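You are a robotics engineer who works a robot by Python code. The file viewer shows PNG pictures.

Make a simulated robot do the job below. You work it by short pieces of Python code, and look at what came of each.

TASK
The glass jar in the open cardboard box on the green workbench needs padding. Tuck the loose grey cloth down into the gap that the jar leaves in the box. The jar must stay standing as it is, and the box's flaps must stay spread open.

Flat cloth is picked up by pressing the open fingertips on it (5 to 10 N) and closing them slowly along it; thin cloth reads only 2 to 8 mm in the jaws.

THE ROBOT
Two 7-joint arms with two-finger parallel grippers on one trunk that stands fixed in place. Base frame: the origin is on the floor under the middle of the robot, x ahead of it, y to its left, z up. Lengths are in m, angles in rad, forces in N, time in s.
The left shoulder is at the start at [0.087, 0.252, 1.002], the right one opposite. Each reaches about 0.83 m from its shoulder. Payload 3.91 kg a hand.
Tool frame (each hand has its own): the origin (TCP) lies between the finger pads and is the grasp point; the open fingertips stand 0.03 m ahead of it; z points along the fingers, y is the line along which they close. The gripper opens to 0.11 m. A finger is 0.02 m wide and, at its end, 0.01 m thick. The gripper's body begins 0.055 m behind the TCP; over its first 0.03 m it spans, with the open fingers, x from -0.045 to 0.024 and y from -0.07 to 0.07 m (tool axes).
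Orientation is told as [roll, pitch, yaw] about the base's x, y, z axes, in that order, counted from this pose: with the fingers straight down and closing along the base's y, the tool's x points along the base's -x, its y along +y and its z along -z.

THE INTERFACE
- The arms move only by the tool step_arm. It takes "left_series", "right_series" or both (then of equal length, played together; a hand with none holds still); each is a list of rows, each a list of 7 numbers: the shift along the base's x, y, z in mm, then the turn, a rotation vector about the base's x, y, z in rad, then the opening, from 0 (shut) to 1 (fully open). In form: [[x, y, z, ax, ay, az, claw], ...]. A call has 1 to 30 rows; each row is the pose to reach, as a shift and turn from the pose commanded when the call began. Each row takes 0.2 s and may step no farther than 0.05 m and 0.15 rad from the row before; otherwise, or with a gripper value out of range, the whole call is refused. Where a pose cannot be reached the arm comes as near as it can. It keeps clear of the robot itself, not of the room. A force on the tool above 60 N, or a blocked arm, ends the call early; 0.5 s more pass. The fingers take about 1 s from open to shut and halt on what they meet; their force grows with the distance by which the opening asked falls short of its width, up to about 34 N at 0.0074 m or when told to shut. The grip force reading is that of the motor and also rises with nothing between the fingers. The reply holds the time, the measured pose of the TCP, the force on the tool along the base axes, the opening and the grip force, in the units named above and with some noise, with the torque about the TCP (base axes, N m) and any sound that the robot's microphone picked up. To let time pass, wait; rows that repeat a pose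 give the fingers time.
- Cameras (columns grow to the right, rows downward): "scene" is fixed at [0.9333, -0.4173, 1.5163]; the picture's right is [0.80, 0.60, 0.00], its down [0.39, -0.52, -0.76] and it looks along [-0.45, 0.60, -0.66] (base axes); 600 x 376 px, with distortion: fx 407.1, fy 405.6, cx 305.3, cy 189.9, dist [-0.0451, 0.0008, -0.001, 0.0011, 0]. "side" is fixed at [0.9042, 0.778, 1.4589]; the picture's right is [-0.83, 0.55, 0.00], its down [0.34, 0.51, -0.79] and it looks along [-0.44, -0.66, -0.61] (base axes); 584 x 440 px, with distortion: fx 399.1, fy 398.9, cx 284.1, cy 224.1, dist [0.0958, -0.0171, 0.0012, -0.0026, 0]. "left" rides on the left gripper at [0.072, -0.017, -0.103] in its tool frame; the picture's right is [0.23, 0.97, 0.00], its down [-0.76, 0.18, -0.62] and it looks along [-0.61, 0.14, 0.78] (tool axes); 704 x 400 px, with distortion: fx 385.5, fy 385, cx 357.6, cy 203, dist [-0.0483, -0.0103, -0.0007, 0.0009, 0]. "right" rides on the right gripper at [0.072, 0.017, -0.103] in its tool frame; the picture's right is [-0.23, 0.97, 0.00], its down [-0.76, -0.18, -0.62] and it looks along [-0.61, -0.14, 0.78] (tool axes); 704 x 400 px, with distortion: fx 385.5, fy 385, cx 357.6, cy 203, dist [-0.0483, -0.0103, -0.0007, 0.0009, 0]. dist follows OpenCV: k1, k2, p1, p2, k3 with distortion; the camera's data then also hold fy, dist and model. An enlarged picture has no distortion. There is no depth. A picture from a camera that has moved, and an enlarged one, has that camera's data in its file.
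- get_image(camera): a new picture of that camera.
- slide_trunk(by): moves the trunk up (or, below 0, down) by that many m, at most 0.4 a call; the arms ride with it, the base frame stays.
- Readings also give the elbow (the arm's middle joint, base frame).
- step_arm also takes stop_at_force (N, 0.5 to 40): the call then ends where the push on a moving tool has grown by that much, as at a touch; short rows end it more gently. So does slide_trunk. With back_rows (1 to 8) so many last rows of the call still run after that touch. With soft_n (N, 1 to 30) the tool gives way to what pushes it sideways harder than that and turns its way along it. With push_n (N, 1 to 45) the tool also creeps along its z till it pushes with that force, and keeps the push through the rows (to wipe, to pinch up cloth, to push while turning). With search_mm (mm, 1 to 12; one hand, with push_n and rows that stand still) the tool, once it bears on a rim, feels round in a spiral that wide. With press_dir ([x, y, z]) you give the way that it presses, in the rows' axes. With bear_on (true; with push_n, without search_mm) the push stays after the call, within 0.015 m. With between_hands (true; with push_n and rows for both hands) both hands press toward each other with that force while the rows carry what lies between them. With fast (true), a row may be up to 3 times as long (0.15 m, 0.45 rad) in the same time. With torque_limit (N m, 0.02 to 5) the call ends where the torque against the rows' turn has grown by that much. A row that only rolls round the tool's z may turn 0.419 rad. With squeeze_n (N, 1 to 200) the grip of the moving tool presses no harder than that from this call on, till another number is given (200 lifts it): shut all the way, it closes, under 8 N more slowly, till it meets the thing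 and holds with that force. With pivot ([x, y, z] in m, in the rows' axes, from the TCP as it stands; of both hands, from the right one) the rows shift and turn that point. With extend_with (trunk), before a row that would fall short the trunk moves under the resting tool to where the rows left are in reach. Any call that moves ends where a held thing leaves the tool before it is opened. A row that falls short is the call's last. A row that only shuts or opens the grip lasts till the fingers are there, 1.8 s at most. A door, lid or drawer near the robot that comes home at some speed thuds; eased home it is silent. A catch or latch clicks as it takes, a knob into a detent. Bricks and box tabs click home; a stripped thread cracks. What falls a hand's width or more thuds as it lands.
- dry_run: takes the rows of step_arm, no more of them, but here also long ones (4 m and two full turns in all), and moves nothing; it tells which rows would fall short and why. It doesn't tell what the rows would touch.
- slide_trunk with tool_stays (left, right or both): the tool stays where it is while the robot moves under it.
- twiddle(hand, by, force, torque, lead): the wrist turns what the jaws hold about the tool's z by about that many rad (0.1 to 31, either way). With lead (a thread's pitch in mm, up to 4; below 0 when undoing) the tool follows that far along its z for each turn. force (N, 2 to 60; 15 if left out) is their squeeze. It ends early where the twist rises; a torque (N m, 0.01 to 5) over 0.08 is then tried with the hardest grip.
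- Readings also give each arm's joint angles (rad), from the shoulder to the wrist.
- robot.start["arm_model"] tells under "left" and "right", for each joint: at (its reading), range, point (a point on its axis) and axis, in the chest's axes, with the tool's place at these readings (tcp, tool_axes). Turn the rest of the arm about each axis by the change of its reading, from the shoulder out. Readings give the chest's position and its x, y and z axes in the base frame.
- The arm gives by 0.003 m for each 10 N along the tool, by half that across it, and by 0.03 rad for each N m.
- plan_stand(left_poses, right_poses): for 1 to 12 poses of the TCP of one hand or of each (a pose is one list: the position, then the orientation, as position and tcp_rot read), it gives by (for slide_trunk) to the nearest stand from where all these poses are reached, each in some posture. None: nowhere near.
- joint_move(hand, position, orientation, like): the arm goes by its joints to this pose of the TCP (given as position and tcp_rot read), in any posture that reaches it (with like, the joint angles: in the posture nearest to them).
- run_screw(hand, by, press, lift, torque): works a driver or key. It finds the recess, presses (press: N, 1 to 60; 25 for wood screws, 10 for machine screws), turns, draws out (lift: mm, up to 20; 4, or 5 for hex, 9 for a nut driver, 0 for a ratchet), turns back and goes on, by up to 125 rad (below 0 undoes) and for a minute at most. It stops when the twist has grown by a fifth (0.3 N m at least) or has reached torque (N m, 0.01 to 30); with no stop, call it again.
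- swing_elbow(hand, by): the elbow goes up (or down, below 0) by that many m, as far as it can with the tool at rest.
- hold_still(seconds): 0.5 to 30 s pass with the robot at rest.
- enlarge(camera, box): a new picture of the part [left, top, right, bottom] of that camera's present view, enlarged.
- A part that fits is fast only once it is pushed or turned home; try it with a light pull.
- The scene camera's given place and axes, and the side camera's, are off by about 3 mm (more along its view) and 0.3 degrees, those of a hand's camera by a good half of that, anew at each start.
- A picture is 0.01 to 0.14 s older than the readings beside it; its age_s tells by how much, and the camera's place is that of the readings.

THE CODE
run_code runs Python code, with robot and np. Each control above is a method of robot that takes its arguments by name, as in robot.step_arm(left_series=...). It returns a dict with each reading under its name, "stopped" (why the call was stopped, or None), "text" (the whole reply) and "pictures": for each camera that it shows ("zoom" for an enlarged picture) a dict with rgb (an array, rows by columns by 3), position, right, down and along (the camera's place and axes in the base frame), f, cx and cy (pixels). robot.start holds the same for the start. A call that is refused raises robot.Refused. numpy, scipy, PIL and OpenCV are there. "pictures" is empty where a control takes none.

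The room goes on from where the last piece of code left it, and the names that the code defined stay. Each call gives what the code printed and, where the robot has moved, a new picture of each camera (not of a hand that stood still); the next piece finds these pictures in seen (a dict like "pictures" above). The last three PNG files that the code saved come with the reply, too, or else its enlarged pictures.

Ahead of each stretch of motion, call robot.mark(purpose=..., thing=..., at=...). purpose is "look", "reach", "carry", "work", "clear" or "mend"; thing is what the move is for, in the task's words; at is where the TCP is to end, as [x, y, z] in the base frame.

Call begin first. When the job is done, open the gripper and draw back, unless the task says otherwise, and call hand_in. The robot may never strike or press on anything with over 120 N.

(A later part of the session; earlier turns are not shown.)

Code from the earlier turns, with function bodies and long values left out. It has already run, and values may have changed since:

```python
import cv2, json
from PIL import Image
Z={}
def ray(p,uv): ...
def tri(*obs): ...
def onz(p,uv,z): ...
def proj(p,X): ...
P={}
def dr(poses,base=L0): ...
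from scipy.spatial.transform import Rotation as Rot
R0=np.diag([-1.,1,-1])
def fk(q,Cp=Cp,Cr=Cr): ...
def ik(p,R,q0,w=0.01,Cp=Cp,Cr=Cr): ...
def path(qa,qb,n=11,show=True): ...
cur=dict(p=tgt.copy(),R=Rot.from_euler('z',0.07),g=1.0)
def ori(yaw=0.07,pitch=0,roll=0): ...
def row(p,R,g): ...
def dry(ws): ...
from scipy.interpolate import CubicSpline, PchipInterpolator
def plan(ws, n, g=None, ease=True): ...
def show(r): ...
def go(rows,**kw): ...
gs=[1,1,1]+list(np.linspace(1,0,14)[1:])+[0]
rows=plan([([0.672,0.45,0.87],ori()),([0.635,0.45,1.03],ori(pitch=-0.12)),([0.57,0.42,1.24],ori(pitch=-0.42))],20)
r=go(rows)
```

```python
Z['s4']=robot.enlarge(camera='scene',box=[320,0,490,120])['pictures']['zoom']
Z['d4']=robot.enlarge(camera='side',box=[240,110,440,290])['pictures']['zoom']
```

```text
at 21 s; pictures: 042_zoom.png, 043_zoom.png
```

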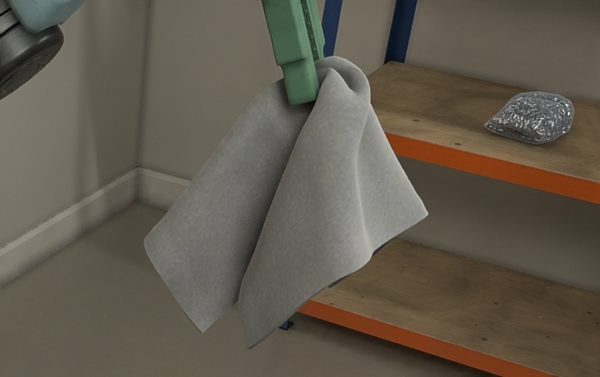

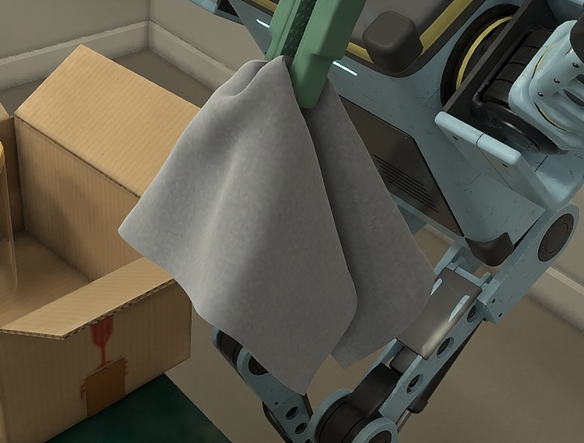

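```python
sa=[(203,333),(247,349),(428,214),(145,243),(370,258),(330,287),(237,305)]
da=[(119,232),(303,395),(343,368),(437,278),(200,315),(357,303),(425,318)]
for a in sa:
    for b in da:
        x,e=tri((Z['s4'],a),(Z['d4'],b))
        if e[0]<0.009: print(a,b,x,e,round(np.linalg.norm(x-[0.584,0.417,1.209]),3))
```

```text
(203, 333) (343, 368) [0.5201 0.4328 0.9963] [0.0012, 0.0012] 0.223
(247, 349) (119, 232) [0.6186 0.3041 1.0738] [0.0019, 0.0019] 0.18
(247, 349) (303, 395) [0.5594 0.4364 0.9937] [0.0004, 0.0004] 0.218
(247, 349) (200, 315) [0.5928 0.367  1.034 ] [0.004, 0.004] 0.182
(428, 214) (119, 232) [0.6854 0.4092 1.1568] [0.0027, 0.0027] 0.114
(428, 214) (303, 395) [0.6502 0.5225 1.1084] [0.0045, 0.0045] 0.16
(428, 214) (200, 315) [0.6701 0.4643 1.132 ] [0.0014, 0.0014] 0.125
(145, 243) (437, 278) [0.4524 0.4425 1.0529] [0.0022, 0.0022] 0.206
(370, 258) (119, 232) [0.6644 0.3759 1.1303] [0.0014, 0.0014] 0.12
(370, 258) (303, 395) [0.6224 0.496  1.0728] [0.0032, 0.0032] 0.162
(370, 258) (200, 315) [0.646  0.4338 1.1012] [0.0001, 0.0001] 0.126
(330, 287) (119, 232) [0.6496 0.353  1.1124] [0.0002, 0.0002] 0.133
(330, 287) (303, 395) [0.6025 0.4773 1.0482] [0.0019, 0.0019] 0.173
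(330, 287) (200, 315) [0.629  0.4127 1.08  ] [0.0015, 0.0015] 0.137
(237, 305) (343, 368) [0.5395 0.4505 1.0204] [0.0017, 0.0017] 0.197
at 21 s; pictures: none, as the robot has not moved
```

```python
Lc=robot.get_image(camera='left')['pictures']['left']
for X in [[0.6186,0.3041,1.0738],[0.6502,0.5225,1.1084],[0.6854,0.4092,1.1568],[0.6701,0.4643,1.132],[0.6644,0.3759,1.1303],[0.646,0.4338,1.1012],[0.585,0.46,1.025],[0.58,0.39,1.02]]:
    print(X,proj(Lc,X).round())
polyS=np.array([(285,80),(255,98),(200,172),(145,243),(203,333),(237,305),(247,349),(330,287),(370,262),(380,247),(428,214),(372,105),(365,72),(335,56),(315,62)])
polyD=np.array([(285,56),(250,62),(210,98),(165,170),(119,232),(185,292),(200,315),(303,395),(330,357),(343,368),(425,318),(437,278),(328,80)])
G=np.stack(np.meshgrid(np.arange(0.4,0.76,0.005),np.arange(0.25,0.6,0.005),np.arange(0.95,1.27,0.005),indexing='ij'),-1).reshape(-1,3)
def projN(p,X):
    v=X-p['position'];c=np.stack([v@p['right'],v@p['down'],v@p['along']],1)
    return np.stack([p['cx']+p['f']*c[:,0]/c[:,2],p['cy']+p.get('fy',p['f'])*c[:,1]/c[:,2]],1)
def inside(p,poly,X):
    m=np.zeros(p['rgb'].shape[:2],np.uint8);cv2.fillPoly(m,[poly.astype(np.int32)],1);m=cv2.dilate(m,np.ones((7,7)))
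    uv=projN(p,X).round().astype(int);ok=(uv[:,0]>=0)&(uv[:,0]<m.shape[1])&(uv[:,1]>=0)&(uv[:,1]<m.shape[0])
    o=np.zeros(len(X),bool);o[ok]=m[uv[ok,1],uv[ok,0]]>0;return o
H=G[inside(Z['s4'],polyS,G)&inside(Z['d4'],polyD,G)&(np.linalg.norm(G-[0.584,0.417,1.209],axis=1)<0.2)]
for z in np.arange(1.0,1.26,0.02):
    h=H[abs(H[:,2]-z)<0.003]
    if len(h): print(round(z,2),h.min(0)[:2],h.max(0)[:2])
```

```text
[0.6186, 0.3041, 1.0738] [182. -52.]
[0.6502, 0.5225, 1.1084] [486. 115.]
[0.6854, 0.4092, 1.1568] [313. 160.]
[0.6701, 0.4643, 1.132] [399. 138.]
[0.6644, 0.3759, 1.1303] [275.  98.]
[0.646, 0.4338, 1.1012] [371.  70.]
[0.585, 0.46, 1.025] [446. -66.]
[0.58, 0.39, 1.02] [ 346. -115.]
1.02 [0.52 0.39] [0.585 0.455]
1.04 [0.48 0.36] [0.6  0.47]
1.06 [0.455 0.325] [0.615 0.485]
1.08 [0.465 0.295] [0.63 0.5 ]
1.1 [0.48 0.29] [0.645 0.515]
1.12 [0.495 0.285] [0.66  0.525]
1.14 [0.505 0.29 ] [0.67 0.54]
1.16 [0.52 0.31] [0.685 0.545]
1.18 [0.53 0.33] [0.665 0.53 ]
1.2 [0.545 0.355] [0.645 0.51 ]
1.22 [0.565 0.385] [0.63  0.475]
1.24 [0.595 0.42 ] [0.605 0.42 ]
at 21 s; pictures: none, as the robot has not moved
```

```python
robot.mark(purpose='carry',thing='grey cloth',at=[0.567,0.075,1.15])
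rows=plan([([0.567,0.25,1.238],ori(0.09,-0.42)),([0.565,0.12,1.215],ori(0.11,-0.34)),([0.567,0.075,1.15],ori(0.11,-0.18))],17)
t=robot.dry_run(left_series=rows)['text'];print(t)
if 'every row' in t:
    r=go(rows)
    Z['s5']=robot.enlarge(camera='scene',box=[160,40,460,330])['pictures']['zoom']
    Z['d5']=robot.enlarge(camera='side',box=[95,70,365,300])['pictures']['zoom']
```

```text
every row is in reach
{'time': 25.0, 'stopped': None, 'left_position': [0.5679, 0.0741, 1.146], 'left_tcp_rot': [0.001, -0.181, 0.103], 'left_contact_force': [-1.0, 0.7, -0.8], 'left_ft_torque': [-0.02, 0.01, -0.04], 'left_gripper_width': 0.0077, 'left_grasp_force': 33.0, 'left_joint angles': [2.791, 0.183, -1.485, 1.045, 1.847, -1.923, 1.028], 'left_elbow': [0.3592, 0.2808, 1.1906], 'chest position': [0.072, -0.0003, 1.0133]}
at 25 s; pictures: scene, left, side, 047_zoom.png, 048_zoom.png
```

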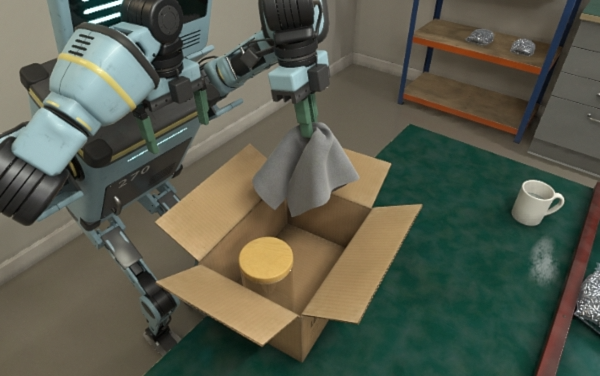

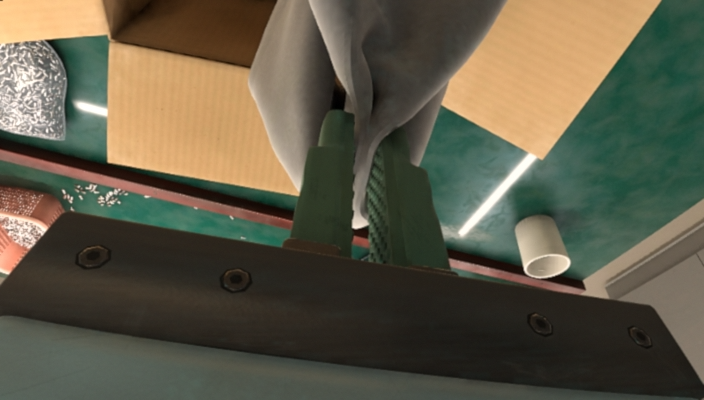

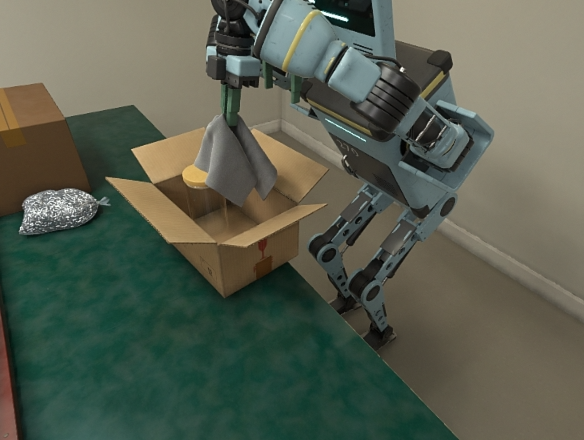

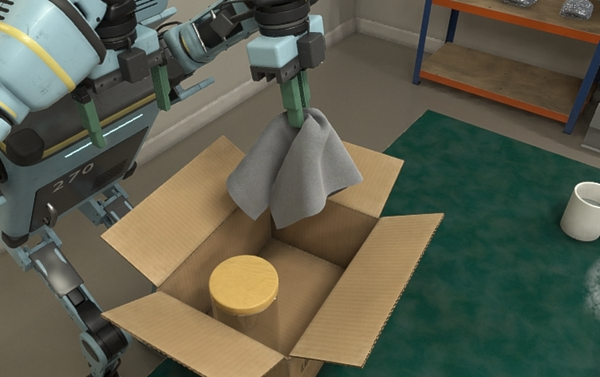

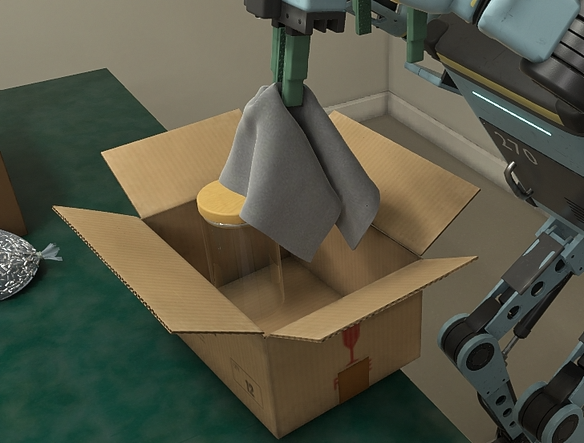

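```python
Z['s6']=robot.enlarge(camera='scene',box=[235,110,385,230])['pictures']['zoom']
Z['d6']=robot.enlarge(camera='side',box=[175,100,305,220])['pictures']['zoom']
bc=np.array([0.576,0.013]);yw=0.113;U=np.array([np.cos(yw),np.sin(yw)]);V=np.array([-np.sin(yw),np.cos(yw)])
def box(X): X=np.array(X);return np.stack([(X[...,:2]-bc)@U,(X[...,:2]-bc)@V,X[...,2]],-1)
def unbox(u,v,z): return np.r_[bc+u*U+v*V,z]
polyS=np.array([(287,110),(268,125),(226,183),(229,196),(254,221),(271,207),(277,230),(320,212),(328,196),(363,179),(340,138),(322,112),(310,107)])
polyD=np.array([(275,84),(258,91),(243,115),(218,181),(245,196),(239,214),(309,263),(336,225),(353,250),(376,218),(380,195),(335,125),(305,85)])
G2=G+[0,-0.345,-0.09]
H=G2[inside(Z['s5'],polyS,G2)&inside(Z['d5'],polyD,G2)&(np.linalg.norm(G2-[0.573,0.075,1.117],axis=1)<0.2)]
for z in np.arange(0.9,1.16,0.02):
    h=box(H[abs(H[:,2]-z)<0.003])
    if len(h): print(round(z,2),h.min(0)[:2],h.max(0)[:2])
Rc=robot.get_image(camera='right')['pictures']['right']
Image.fromarray(Z['s6']['rgb']).save('a.png');Image.fromarray(Z['d6']['rgb']).save('b.png');Image.fromarray(Rc['rgb']).save('c.png')
```

```text
0.92 [-0.0299  0.0336] [0.0077 0.0822]
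0.94 [-0.0884  0.0121] [0.0237 0.117 ]
0.96 [-0.1193 -0.0039] [0.0408 0.1402]
0.98 [-0.1227 -0.0205] [0.0552 0.1633]
1.0 [-0.1117 -0.0371] [0.0713 0.187 ]
1.02 [-0.0979 -0.0537] [0.0873 0.1975]
1.04 [-0.0868 -0.0686] [0.0955 0.1992]
1.06 [-0.0757 -0.0719] [0.0988 0.1904]
1.08 [-0.062  -0.0696] [0.0927 0.17  ]
1.1 [-0.0509 -0.0354] [0.0772 0.1396]
1.12 [-0.0366  0.0038] [0.0623 0.1131]
1.14 [-0.0045  0.0462] [0.0469 0.0816]
at 26 s; pictures: a.png, b.png, c.png
```

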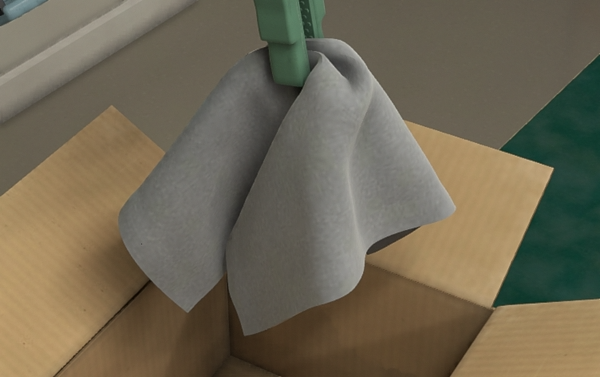

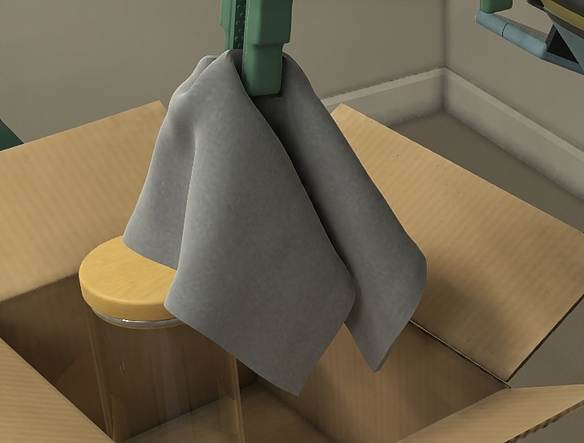

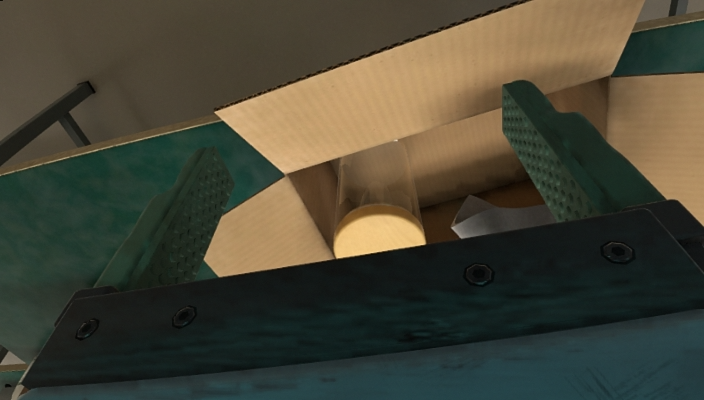

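```python
for a in [(188,313),(119,222),(228,270),(245,335)]:
    for b in [(469,195),(452,226),(500,208)]:
        x,e=tri((Z['s6'],a),(Rc,b));print(a,b,box(x),e,round(np.linalg.norm(x-[0.573,0.075,1.117]),3))
def onsph(p,uv,c,rad):
    o,d=ray(p,uv);b=(np.array(c)-o)@d;q=b*b-np.sum((np.array(c)-o)**2)+rad**2
    return [box(o+d*(b+s*np.sqrt(max(q,0)))) for s in (-1,1)]
c=[0.573,0.075,1.117]
print('near-left',onsph(Z['d6'],(376,371),c,0.185));print('far-left',onsph(Z['d6'],(297,395),c,0.195));print('far-right',onsph(Z['s6'],(245,335),c,0.195))
print(box(c),box([0.585,-0.079,0.936]),{k:box(v).round(3) for k,v in P.items()})
```

```text
(188, 313) (469, 195) [-0.05    0.0114  0.9451] [0.0033, 0.0033] 0.187
(188, 313) (452, 226) [-0.0365 -0.0096  0.9673] [0.0052, 0.0052] 0.171
(188, 313) (500, 208) [-0.0437  0.0223  0.9533] [0.0116, 0.0116] 0.175
(119, 222) (469, 195) [-0.0977  0.0076  1.0032] [0.0049, 0.0049] 0.162
(119, 222) (452, 226) [-0.0853 -0.0092  1.0192] [0.0064, 0.0064] 0.15
(119, 222) (500, 208) [-0.0925  0.0165  1.0094] [0.007, 0.007] 0.152
(228, 270) (469, 195) [-0.0452  0.0256  0.9579] [0.0221, 0.0221] 0.17
(228, 270) (452, 226) [-0.0321  0.0042  0.9795] [0.0233, 0.0233] 0.153
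(228, 270) (500, 208) [-0.0383  0.0373  0.9638] [0.0073, 0.0073] 0.161
(245, 335) (469, 195) [-0.0223  0.0216  0.9215] [0.0131, 0.0131] 0.201
(245, 335) (452, 226) [-0.0088 -0.0019  0.947 ] [0.0147, 0.0147] 0.182
(245, 335) (500, 208) [-0.0151  0.034   0.9294] [0.0034, 0.0034] 0.191
near-left [array([0.0438, 0.2221, 1.0335]), array([-0.0333,  0.1174,  0.9445])]
far-left [array([0.0893, 0.218 , 1.0371]), array([0.0019, 0.0814, 0.923 ])]
far-right [array([ 0.0797, -0.1172,  1.1029]), array([-0.0177,  0.0335,  0.9253])]
[0.004  0.0619 1.117 ] [-0.0014 -0.0924  0.936 ] {'A': array([-0.11 , -0.152,  0.914]), 'B': array([-0.111,  0.151,  0.915]), 'C': array([0.11 , 0.15 , 0.915]), 'D': array([ 0.111, -0.15 ,  0.916]), 'nA': array([-0.207, -0.151,  0.974]), 'nB': array([-0.207,  0.149,  0.975]), 'lB': array([-0.106,  0.248,  0.972]), 'lC': array([0.106, 0.25 , 0.971]), 'fC': array([0.21 , 0.149, 0.973]), 'fD': array([ 0.211, -0.15 ,  0.975]), 'rD': array([ 0.107, -0.251,  0.972]), 'rA': array([-0.105, -0.248,  0.973]), 'lid': array([ 0.002, -0.091,  0.936])}
at 26 s; pictures: none, as the robot has not moved
```

```python
flaps=[('A','B','nB','nA'),('B','C','lC','lB'),('C','D','fD','fC')]
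FP=np.array([ (P[a]*(1-s_)+P[b]*s_)*(1-t)+(P[d_]*(1-s_)+P[c_]*s_)*t for a,b,c_,d_ in flaps for s_ in np.linspace(0,1,25) for t in np.linspace(0,1,8)])
def segd(a,b):
    u=b-a;t=np.clip((FP-a)@u/(u@u),0,1);dd=np.linalg.norm(FP-a-t[:,None]*u,axis=1);i=dd.argmin();return round(dd[i],3),round(t[i],2)
q=np.array(r['left_joint angles'])
for z,pt in [(1.1,-.18),(1.05,-.16),(1.0,-.12),(0.95,-.06),(0.92,-0.03),(0.89,0),(0.86,0),(0.83,0)]:
    q,e1,e2=ik(unbox(0.008,0.052,z),ori(0.11,pt).as_matrix()@R0,q);pts=fk(q)[2]
    print(z,q.round(2),pts[3].round(3),segd(pts[3],pts[5]),segd(pts[4],pts[5]))
robot.mark(purpose='carry',thing='grey cloth',at=[float(v) for v in unbox(0.008,0.052,0.96)])
rows=plan([(unbox(0.01,0.05,1.08),ori(0.11,-0.17)),(unbox(0.008,0.052,0.96),ori(0.11,-0.08))],12)
t=robot.dry_run(left_series=rows)['text'];print(t)
if 'every row' in t:
    r=go(rows)
    Z['s7']=robot.enlarge(camera='scene',box=[190,110,430,330])['pictures']['zoom']
    Z['d7']=robot.enlarge(camera='side',box=[125,110,335,280])['pictures']['zoom']
```

```text
1.1 [ 2.72  0.21 -1.51  1.14  1.82 -1.84  1.09] [0.374 0.291 1.17 ] (np.float64(0.215), np.float64(0.0)) (np.float64(0.244), np.float64(0.0))
1.05 [ 2.64  0.25 -1.53  1.27  1.8  -1.77  1.15] [0.384 0.307 1.147] (np.float64(0.192), np.float64(0.09)) (np.float64(0.212), np.float64(0.0))
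1.0 [ 2.57  0.28 -1.56  1.35  1.79 -1.71  1.19] [0.393 0.317 1.122] (np.float64(0.166), np.float64(0.17)) (np.float64(0.179), np.float64(0.0))
0.95 [ 2.48  0.3  -1.59  1.38  1.78 -1.67  1.2 ] [0.401 0.321 1.096] (np.float64(0.135), np.float64(0.22)) (np.float64(0.144), np.float64(0.0))
0.92 [ 2.44  0.3  -1.61  1.39  1.77 -1.63  1.2 ] [0.405 0.323 1.08 ] (np.float64(0.117), np.float64(0.25)) (np.float64(0.123), np.float64(0.0))
0.89 [ 2.39  0.3  -1.63  1.39  1.76 -1.6   1.19] [0.408 0.323 1.064] (np.float64(0.097), np.float64(0.26)) (np.float64(0.102), np.float64(0.0))
0.86 [ 2.35  0.31 -1.66  1.41  1.72 -1.56  1.2 ] [0.41  0.325 1.05 ] (np.float64(0.078), np.float64(0.29)) (np.float64(0.081), np.float64(0.0))
0.83 [ 2.3   0.31 -1.68  1.42  1.69 -1.51  1.21] [0.412 0.325 1.035] (np.float64(0.059), np.float64(0.3)) (np.float64(0.061), np.float64(0.02))
every row is in reach
{'time': 29.0, 'stopped': None, 'left_position': [0.5784, 0.0625, 0.9554], 'left_tcp_rot': [-0.006, -0.081, 0.103], 'left_contact_force': [0.3, 0.0, -0.8], 'left_ft_torque': [0.08, 0.03, -0.12], 'left_gripper_width': 0.0077, 'left_grasp_force': 32.6, 'left_joint angles': [2.489, 0.298, -1.581, 1.386, 1.763, -1.662, 1.196], 'left_elbow': [0.4012, 0.3211, 1.1003], 'chest position': [0.0719, 0.0003, 1.0153]}
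at 29 s; pictures: scene, left, side, 055_zoom.png, 056_zoom.png
```

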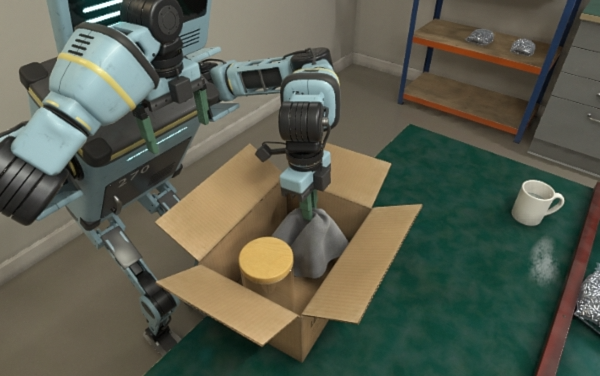

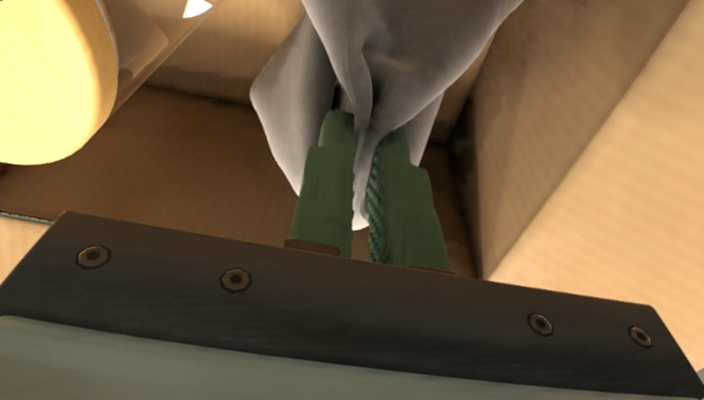

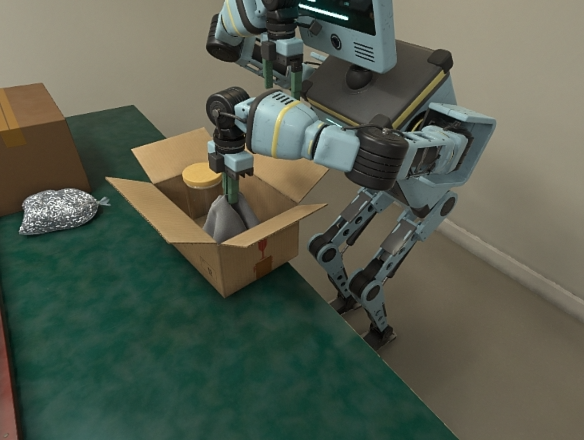

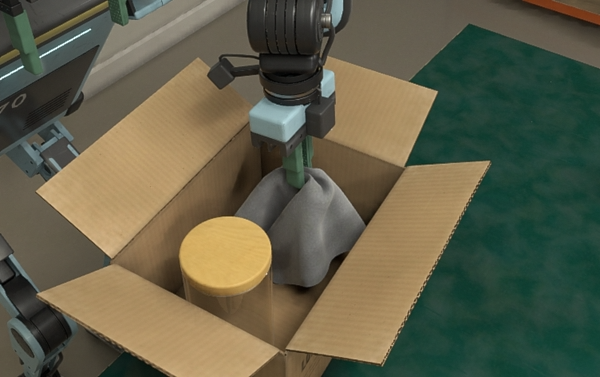

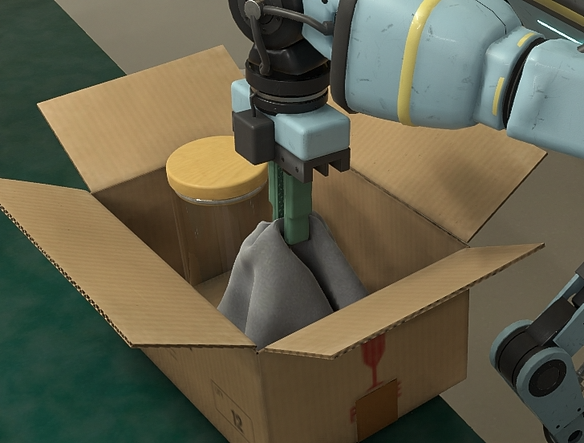

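```python
pt=unbox(0.006,0.054,0.845)
robot.mark(purpose='work',thing='grey cloth',at=[float(v) for v in pt])
rows=plan([(pt,ori(0.113,0))],12,ease=False)
t=robot.dry_run(left_series=rows)['text'];print(t)
if 'every row' in t:
    r=go(rows,stop_at_force=6)
    Z['s8']=robot.enlarge(camera='scene',box=[190,110,430,330])['pictures']['zoom']
    Z['d8']=robot.enlarge(camera='side',box=[125,110,365,290])['pictures']['zoom']
```

```text
every row is in reach
{'time': 34.1, 'stopped': None, 'left_position': [0.5773, 0.0647, 0.8385], 'left_tcp_rot': [-0.009, -0.008, 0.106], 'left_contact_force': [-0.4, -0.1, 0.1], 'left_ft_torque': [0.05, -0.03, -0.1], 'left_gripper_width': 0.0077, 'left_grasp_force': 33.2, 'left_joint angles': [2.307, 0.318, -1.658, 1.431, 1.682, -1.527, 1.213], 'left_elbow': [0.4112, 0.3274, 1.0378], 'chest position': [0.0711, 0.0011, 1.0142]}
at 34 s; pictures: scene, left, side, 060_zoom.png, 061_zoom.png
```

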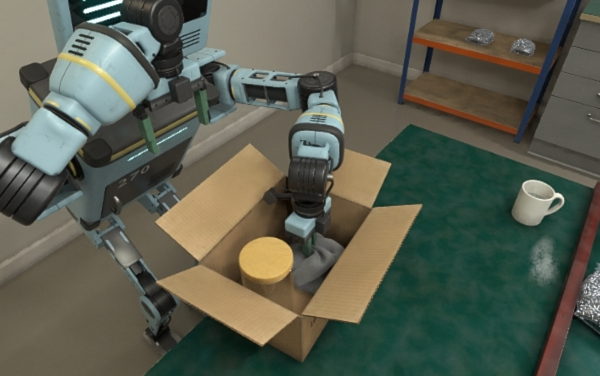

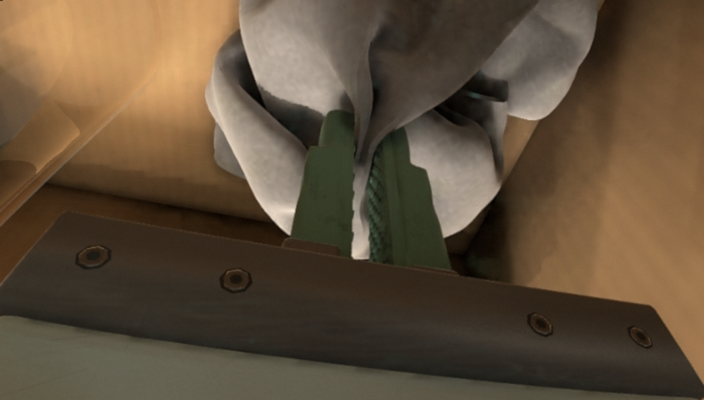

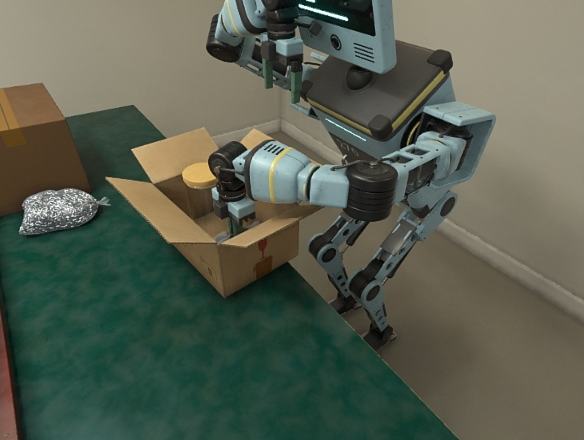

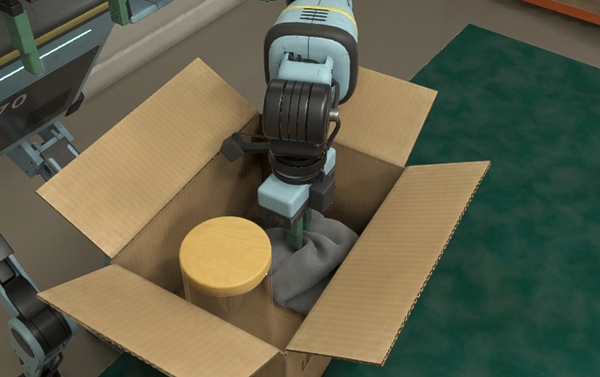

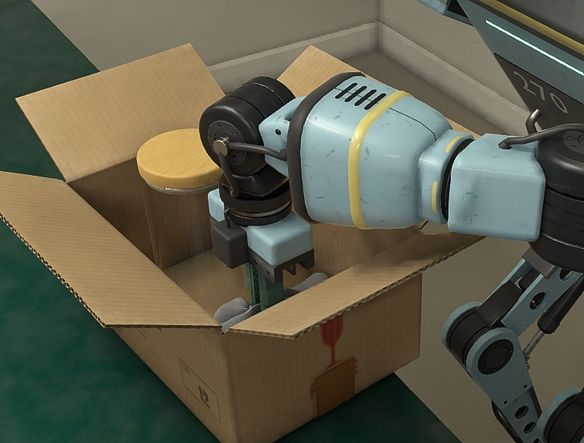

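```python
end=np.array([0.52,0.16,1.1])
robot.mark(purpose='clear',thing='grey cloth',at=[float(v) for v in end])
gs=[0.45]*5+list(np.linspace(0.45,1,9))
rows=[[0,0,0,0,0,0,0.2],[0,0,0,0,0,0,0.45]]+plan([(unbox(0.006,0.054,0.93),ori(0.113,0)),(unbox(0.004,0.058,1.01),ori(0.113,-0.03)),(end,ori(0.113,-0.1))],14,g=gs)
t=robot.dry_run(left_series=rows)['text'];print(t)
if 'every row' in t:
    r=go(rows)
    Z['s9']=robot.enlarge(camera='scene',box=[140,125,440,375])['pictures']['zoom']
    Z['d9']=robot.enlarge(camera='side',box=[95,110,345,310])['pictures']['zoom']
```

```text
every row is in reach
{'time': 38.1, 'stopped': None, 'left_position': [0.5202, 0.1592, 1.0958], 'left_tcp_rot': [0.0, -0.104, 0.104], 'left_contact_force': [-0.2, -0.5, 1.0], 'left_ft_torque': [0.01, -0.01, -0.01], 'left_gripper_width': 0.1099, 'left_grasp_force': 0.0, 'left_joint angles': [2.716, 0.524, -1.457, 1.497, 1.923, -1.916, 1.159], 'left_elbow': [0.3467, 0.391, 1.1583], 'chest position': [0.071, 0.0014, 1.0143]}
at 38 s; pictures: scene, left, side, 065_zoom.png, 066_zoom.png
```

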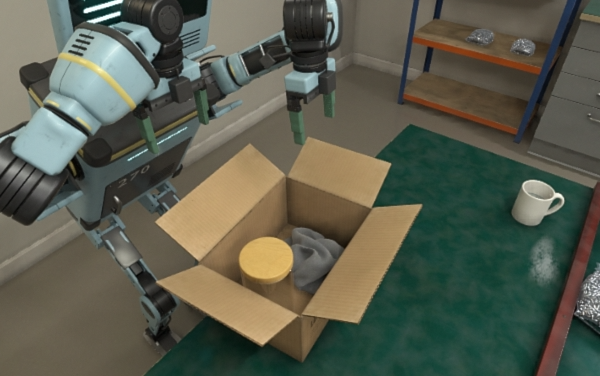

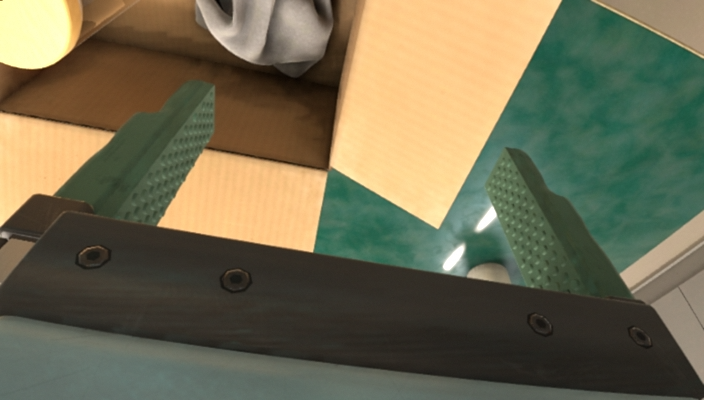

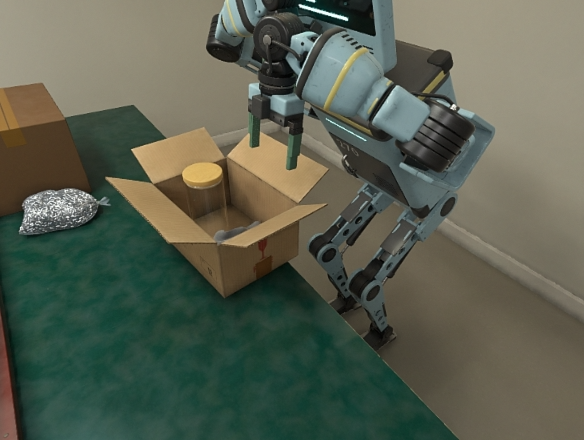

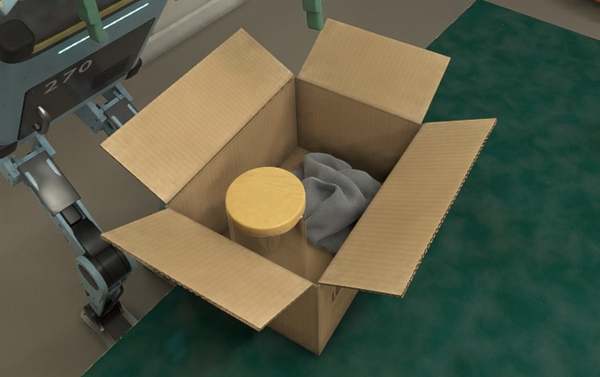

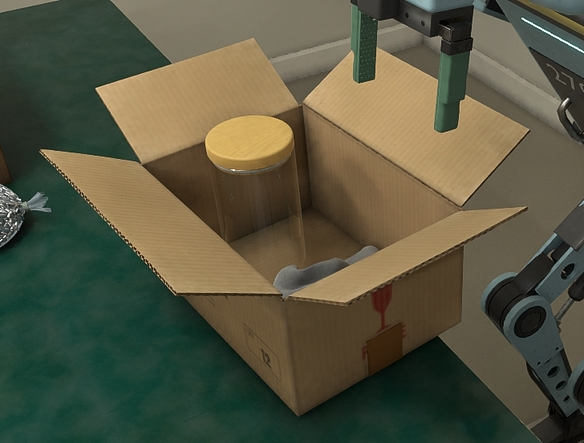

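```python
for uv in [(290,266),(335,258),(370,246)]:
    o,dd=ray(Z['d9'],uv)
    print(uv,[box(o+dd*((v-(o[:2]-bc)@V)/(dd[:2]@V))).round(3) for v in (0.0,0.05,0.1)])
for k,(a,b) in pts.items() if isinstance(pts,dict) else []: pass
def shift(A,B,uv,h=14):
    x,y=uv;a=cv2.cvtColor(A['rgb'],cv2.COLOR_RGB2GRAY);b=cv2.cvtColor(B['rgb'],cv2.COLOR_RGB2GRAY)
    a=np.pad(a,40,mode='edge');b=np.pad(b,40,mode='edge');x+=40;y+=40
    m=cv2.matchTemplate(b[y-h-10:y+h+10,x-h-10:x+h+10],a[y-h:y+h,x-h:x+h],cv2.TM_CCOEFF_NORMED);l=cv2.minMaxLoc(m)[3];return (l[0]-10,l[1]-10)
for k in P:
    print(k,shift(Z['s1'],Z['s9'],proj(Z['s1'],P[k]).round().astype(int),45 if k=='lid' else 14),shift(Z['d1'],Z['d9'],proj(Z['d1'],P[k]).round().astype(int),45 if k=='lid' else 14))
robot.enlarge(camera='scene',box=[230,180,380,320])
```

```text
(290, 266) [array([0.018, 0.   , 0.813]), array([0.046, 0.05 , 0.858]), array([0.073, 0.1  , 0.902])]
(335, 258) [array([-0.044,  0.   ,  0.793]), array([-0.012,  0.05 ,  0.839]), array([0.019, 0.1  , 0.885])]
(370, 246) [array([-0.096,  0.   ,  0.786]), array([-0.061,  0.05 ,  0.832]), array([-0.026,  0.1  ,  0.879])]
A (0, 0) (0, 0)
B (0, 0) (0, 0)
C (-1, 1) (0, 0)
D (0, 0) (0, 0)
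nA (0, 0) (-10, 10)
nB (0, 0) (0, 0)
lB (1, 0) (0, 0)
lC (0, 0) (0, 0)
fC (2, 0) (0, 0)
fD (0, 0) (0, 0)
rD (0, 0) (0, 0)
rA (0, 0) (0, 0)
lid (0, 0) (0, 0)
at 38 s; pictures: 068_zoom.png
```

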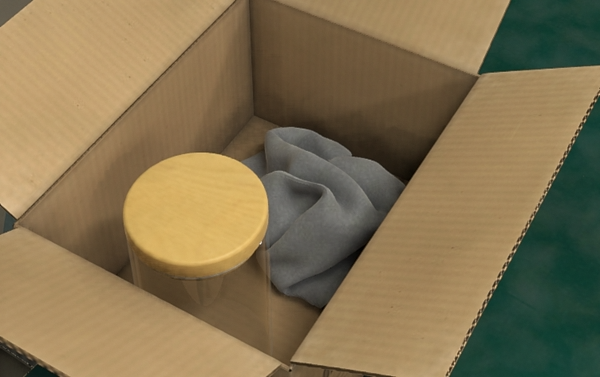

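Request:
hand_in()

```text
Handed in.
```

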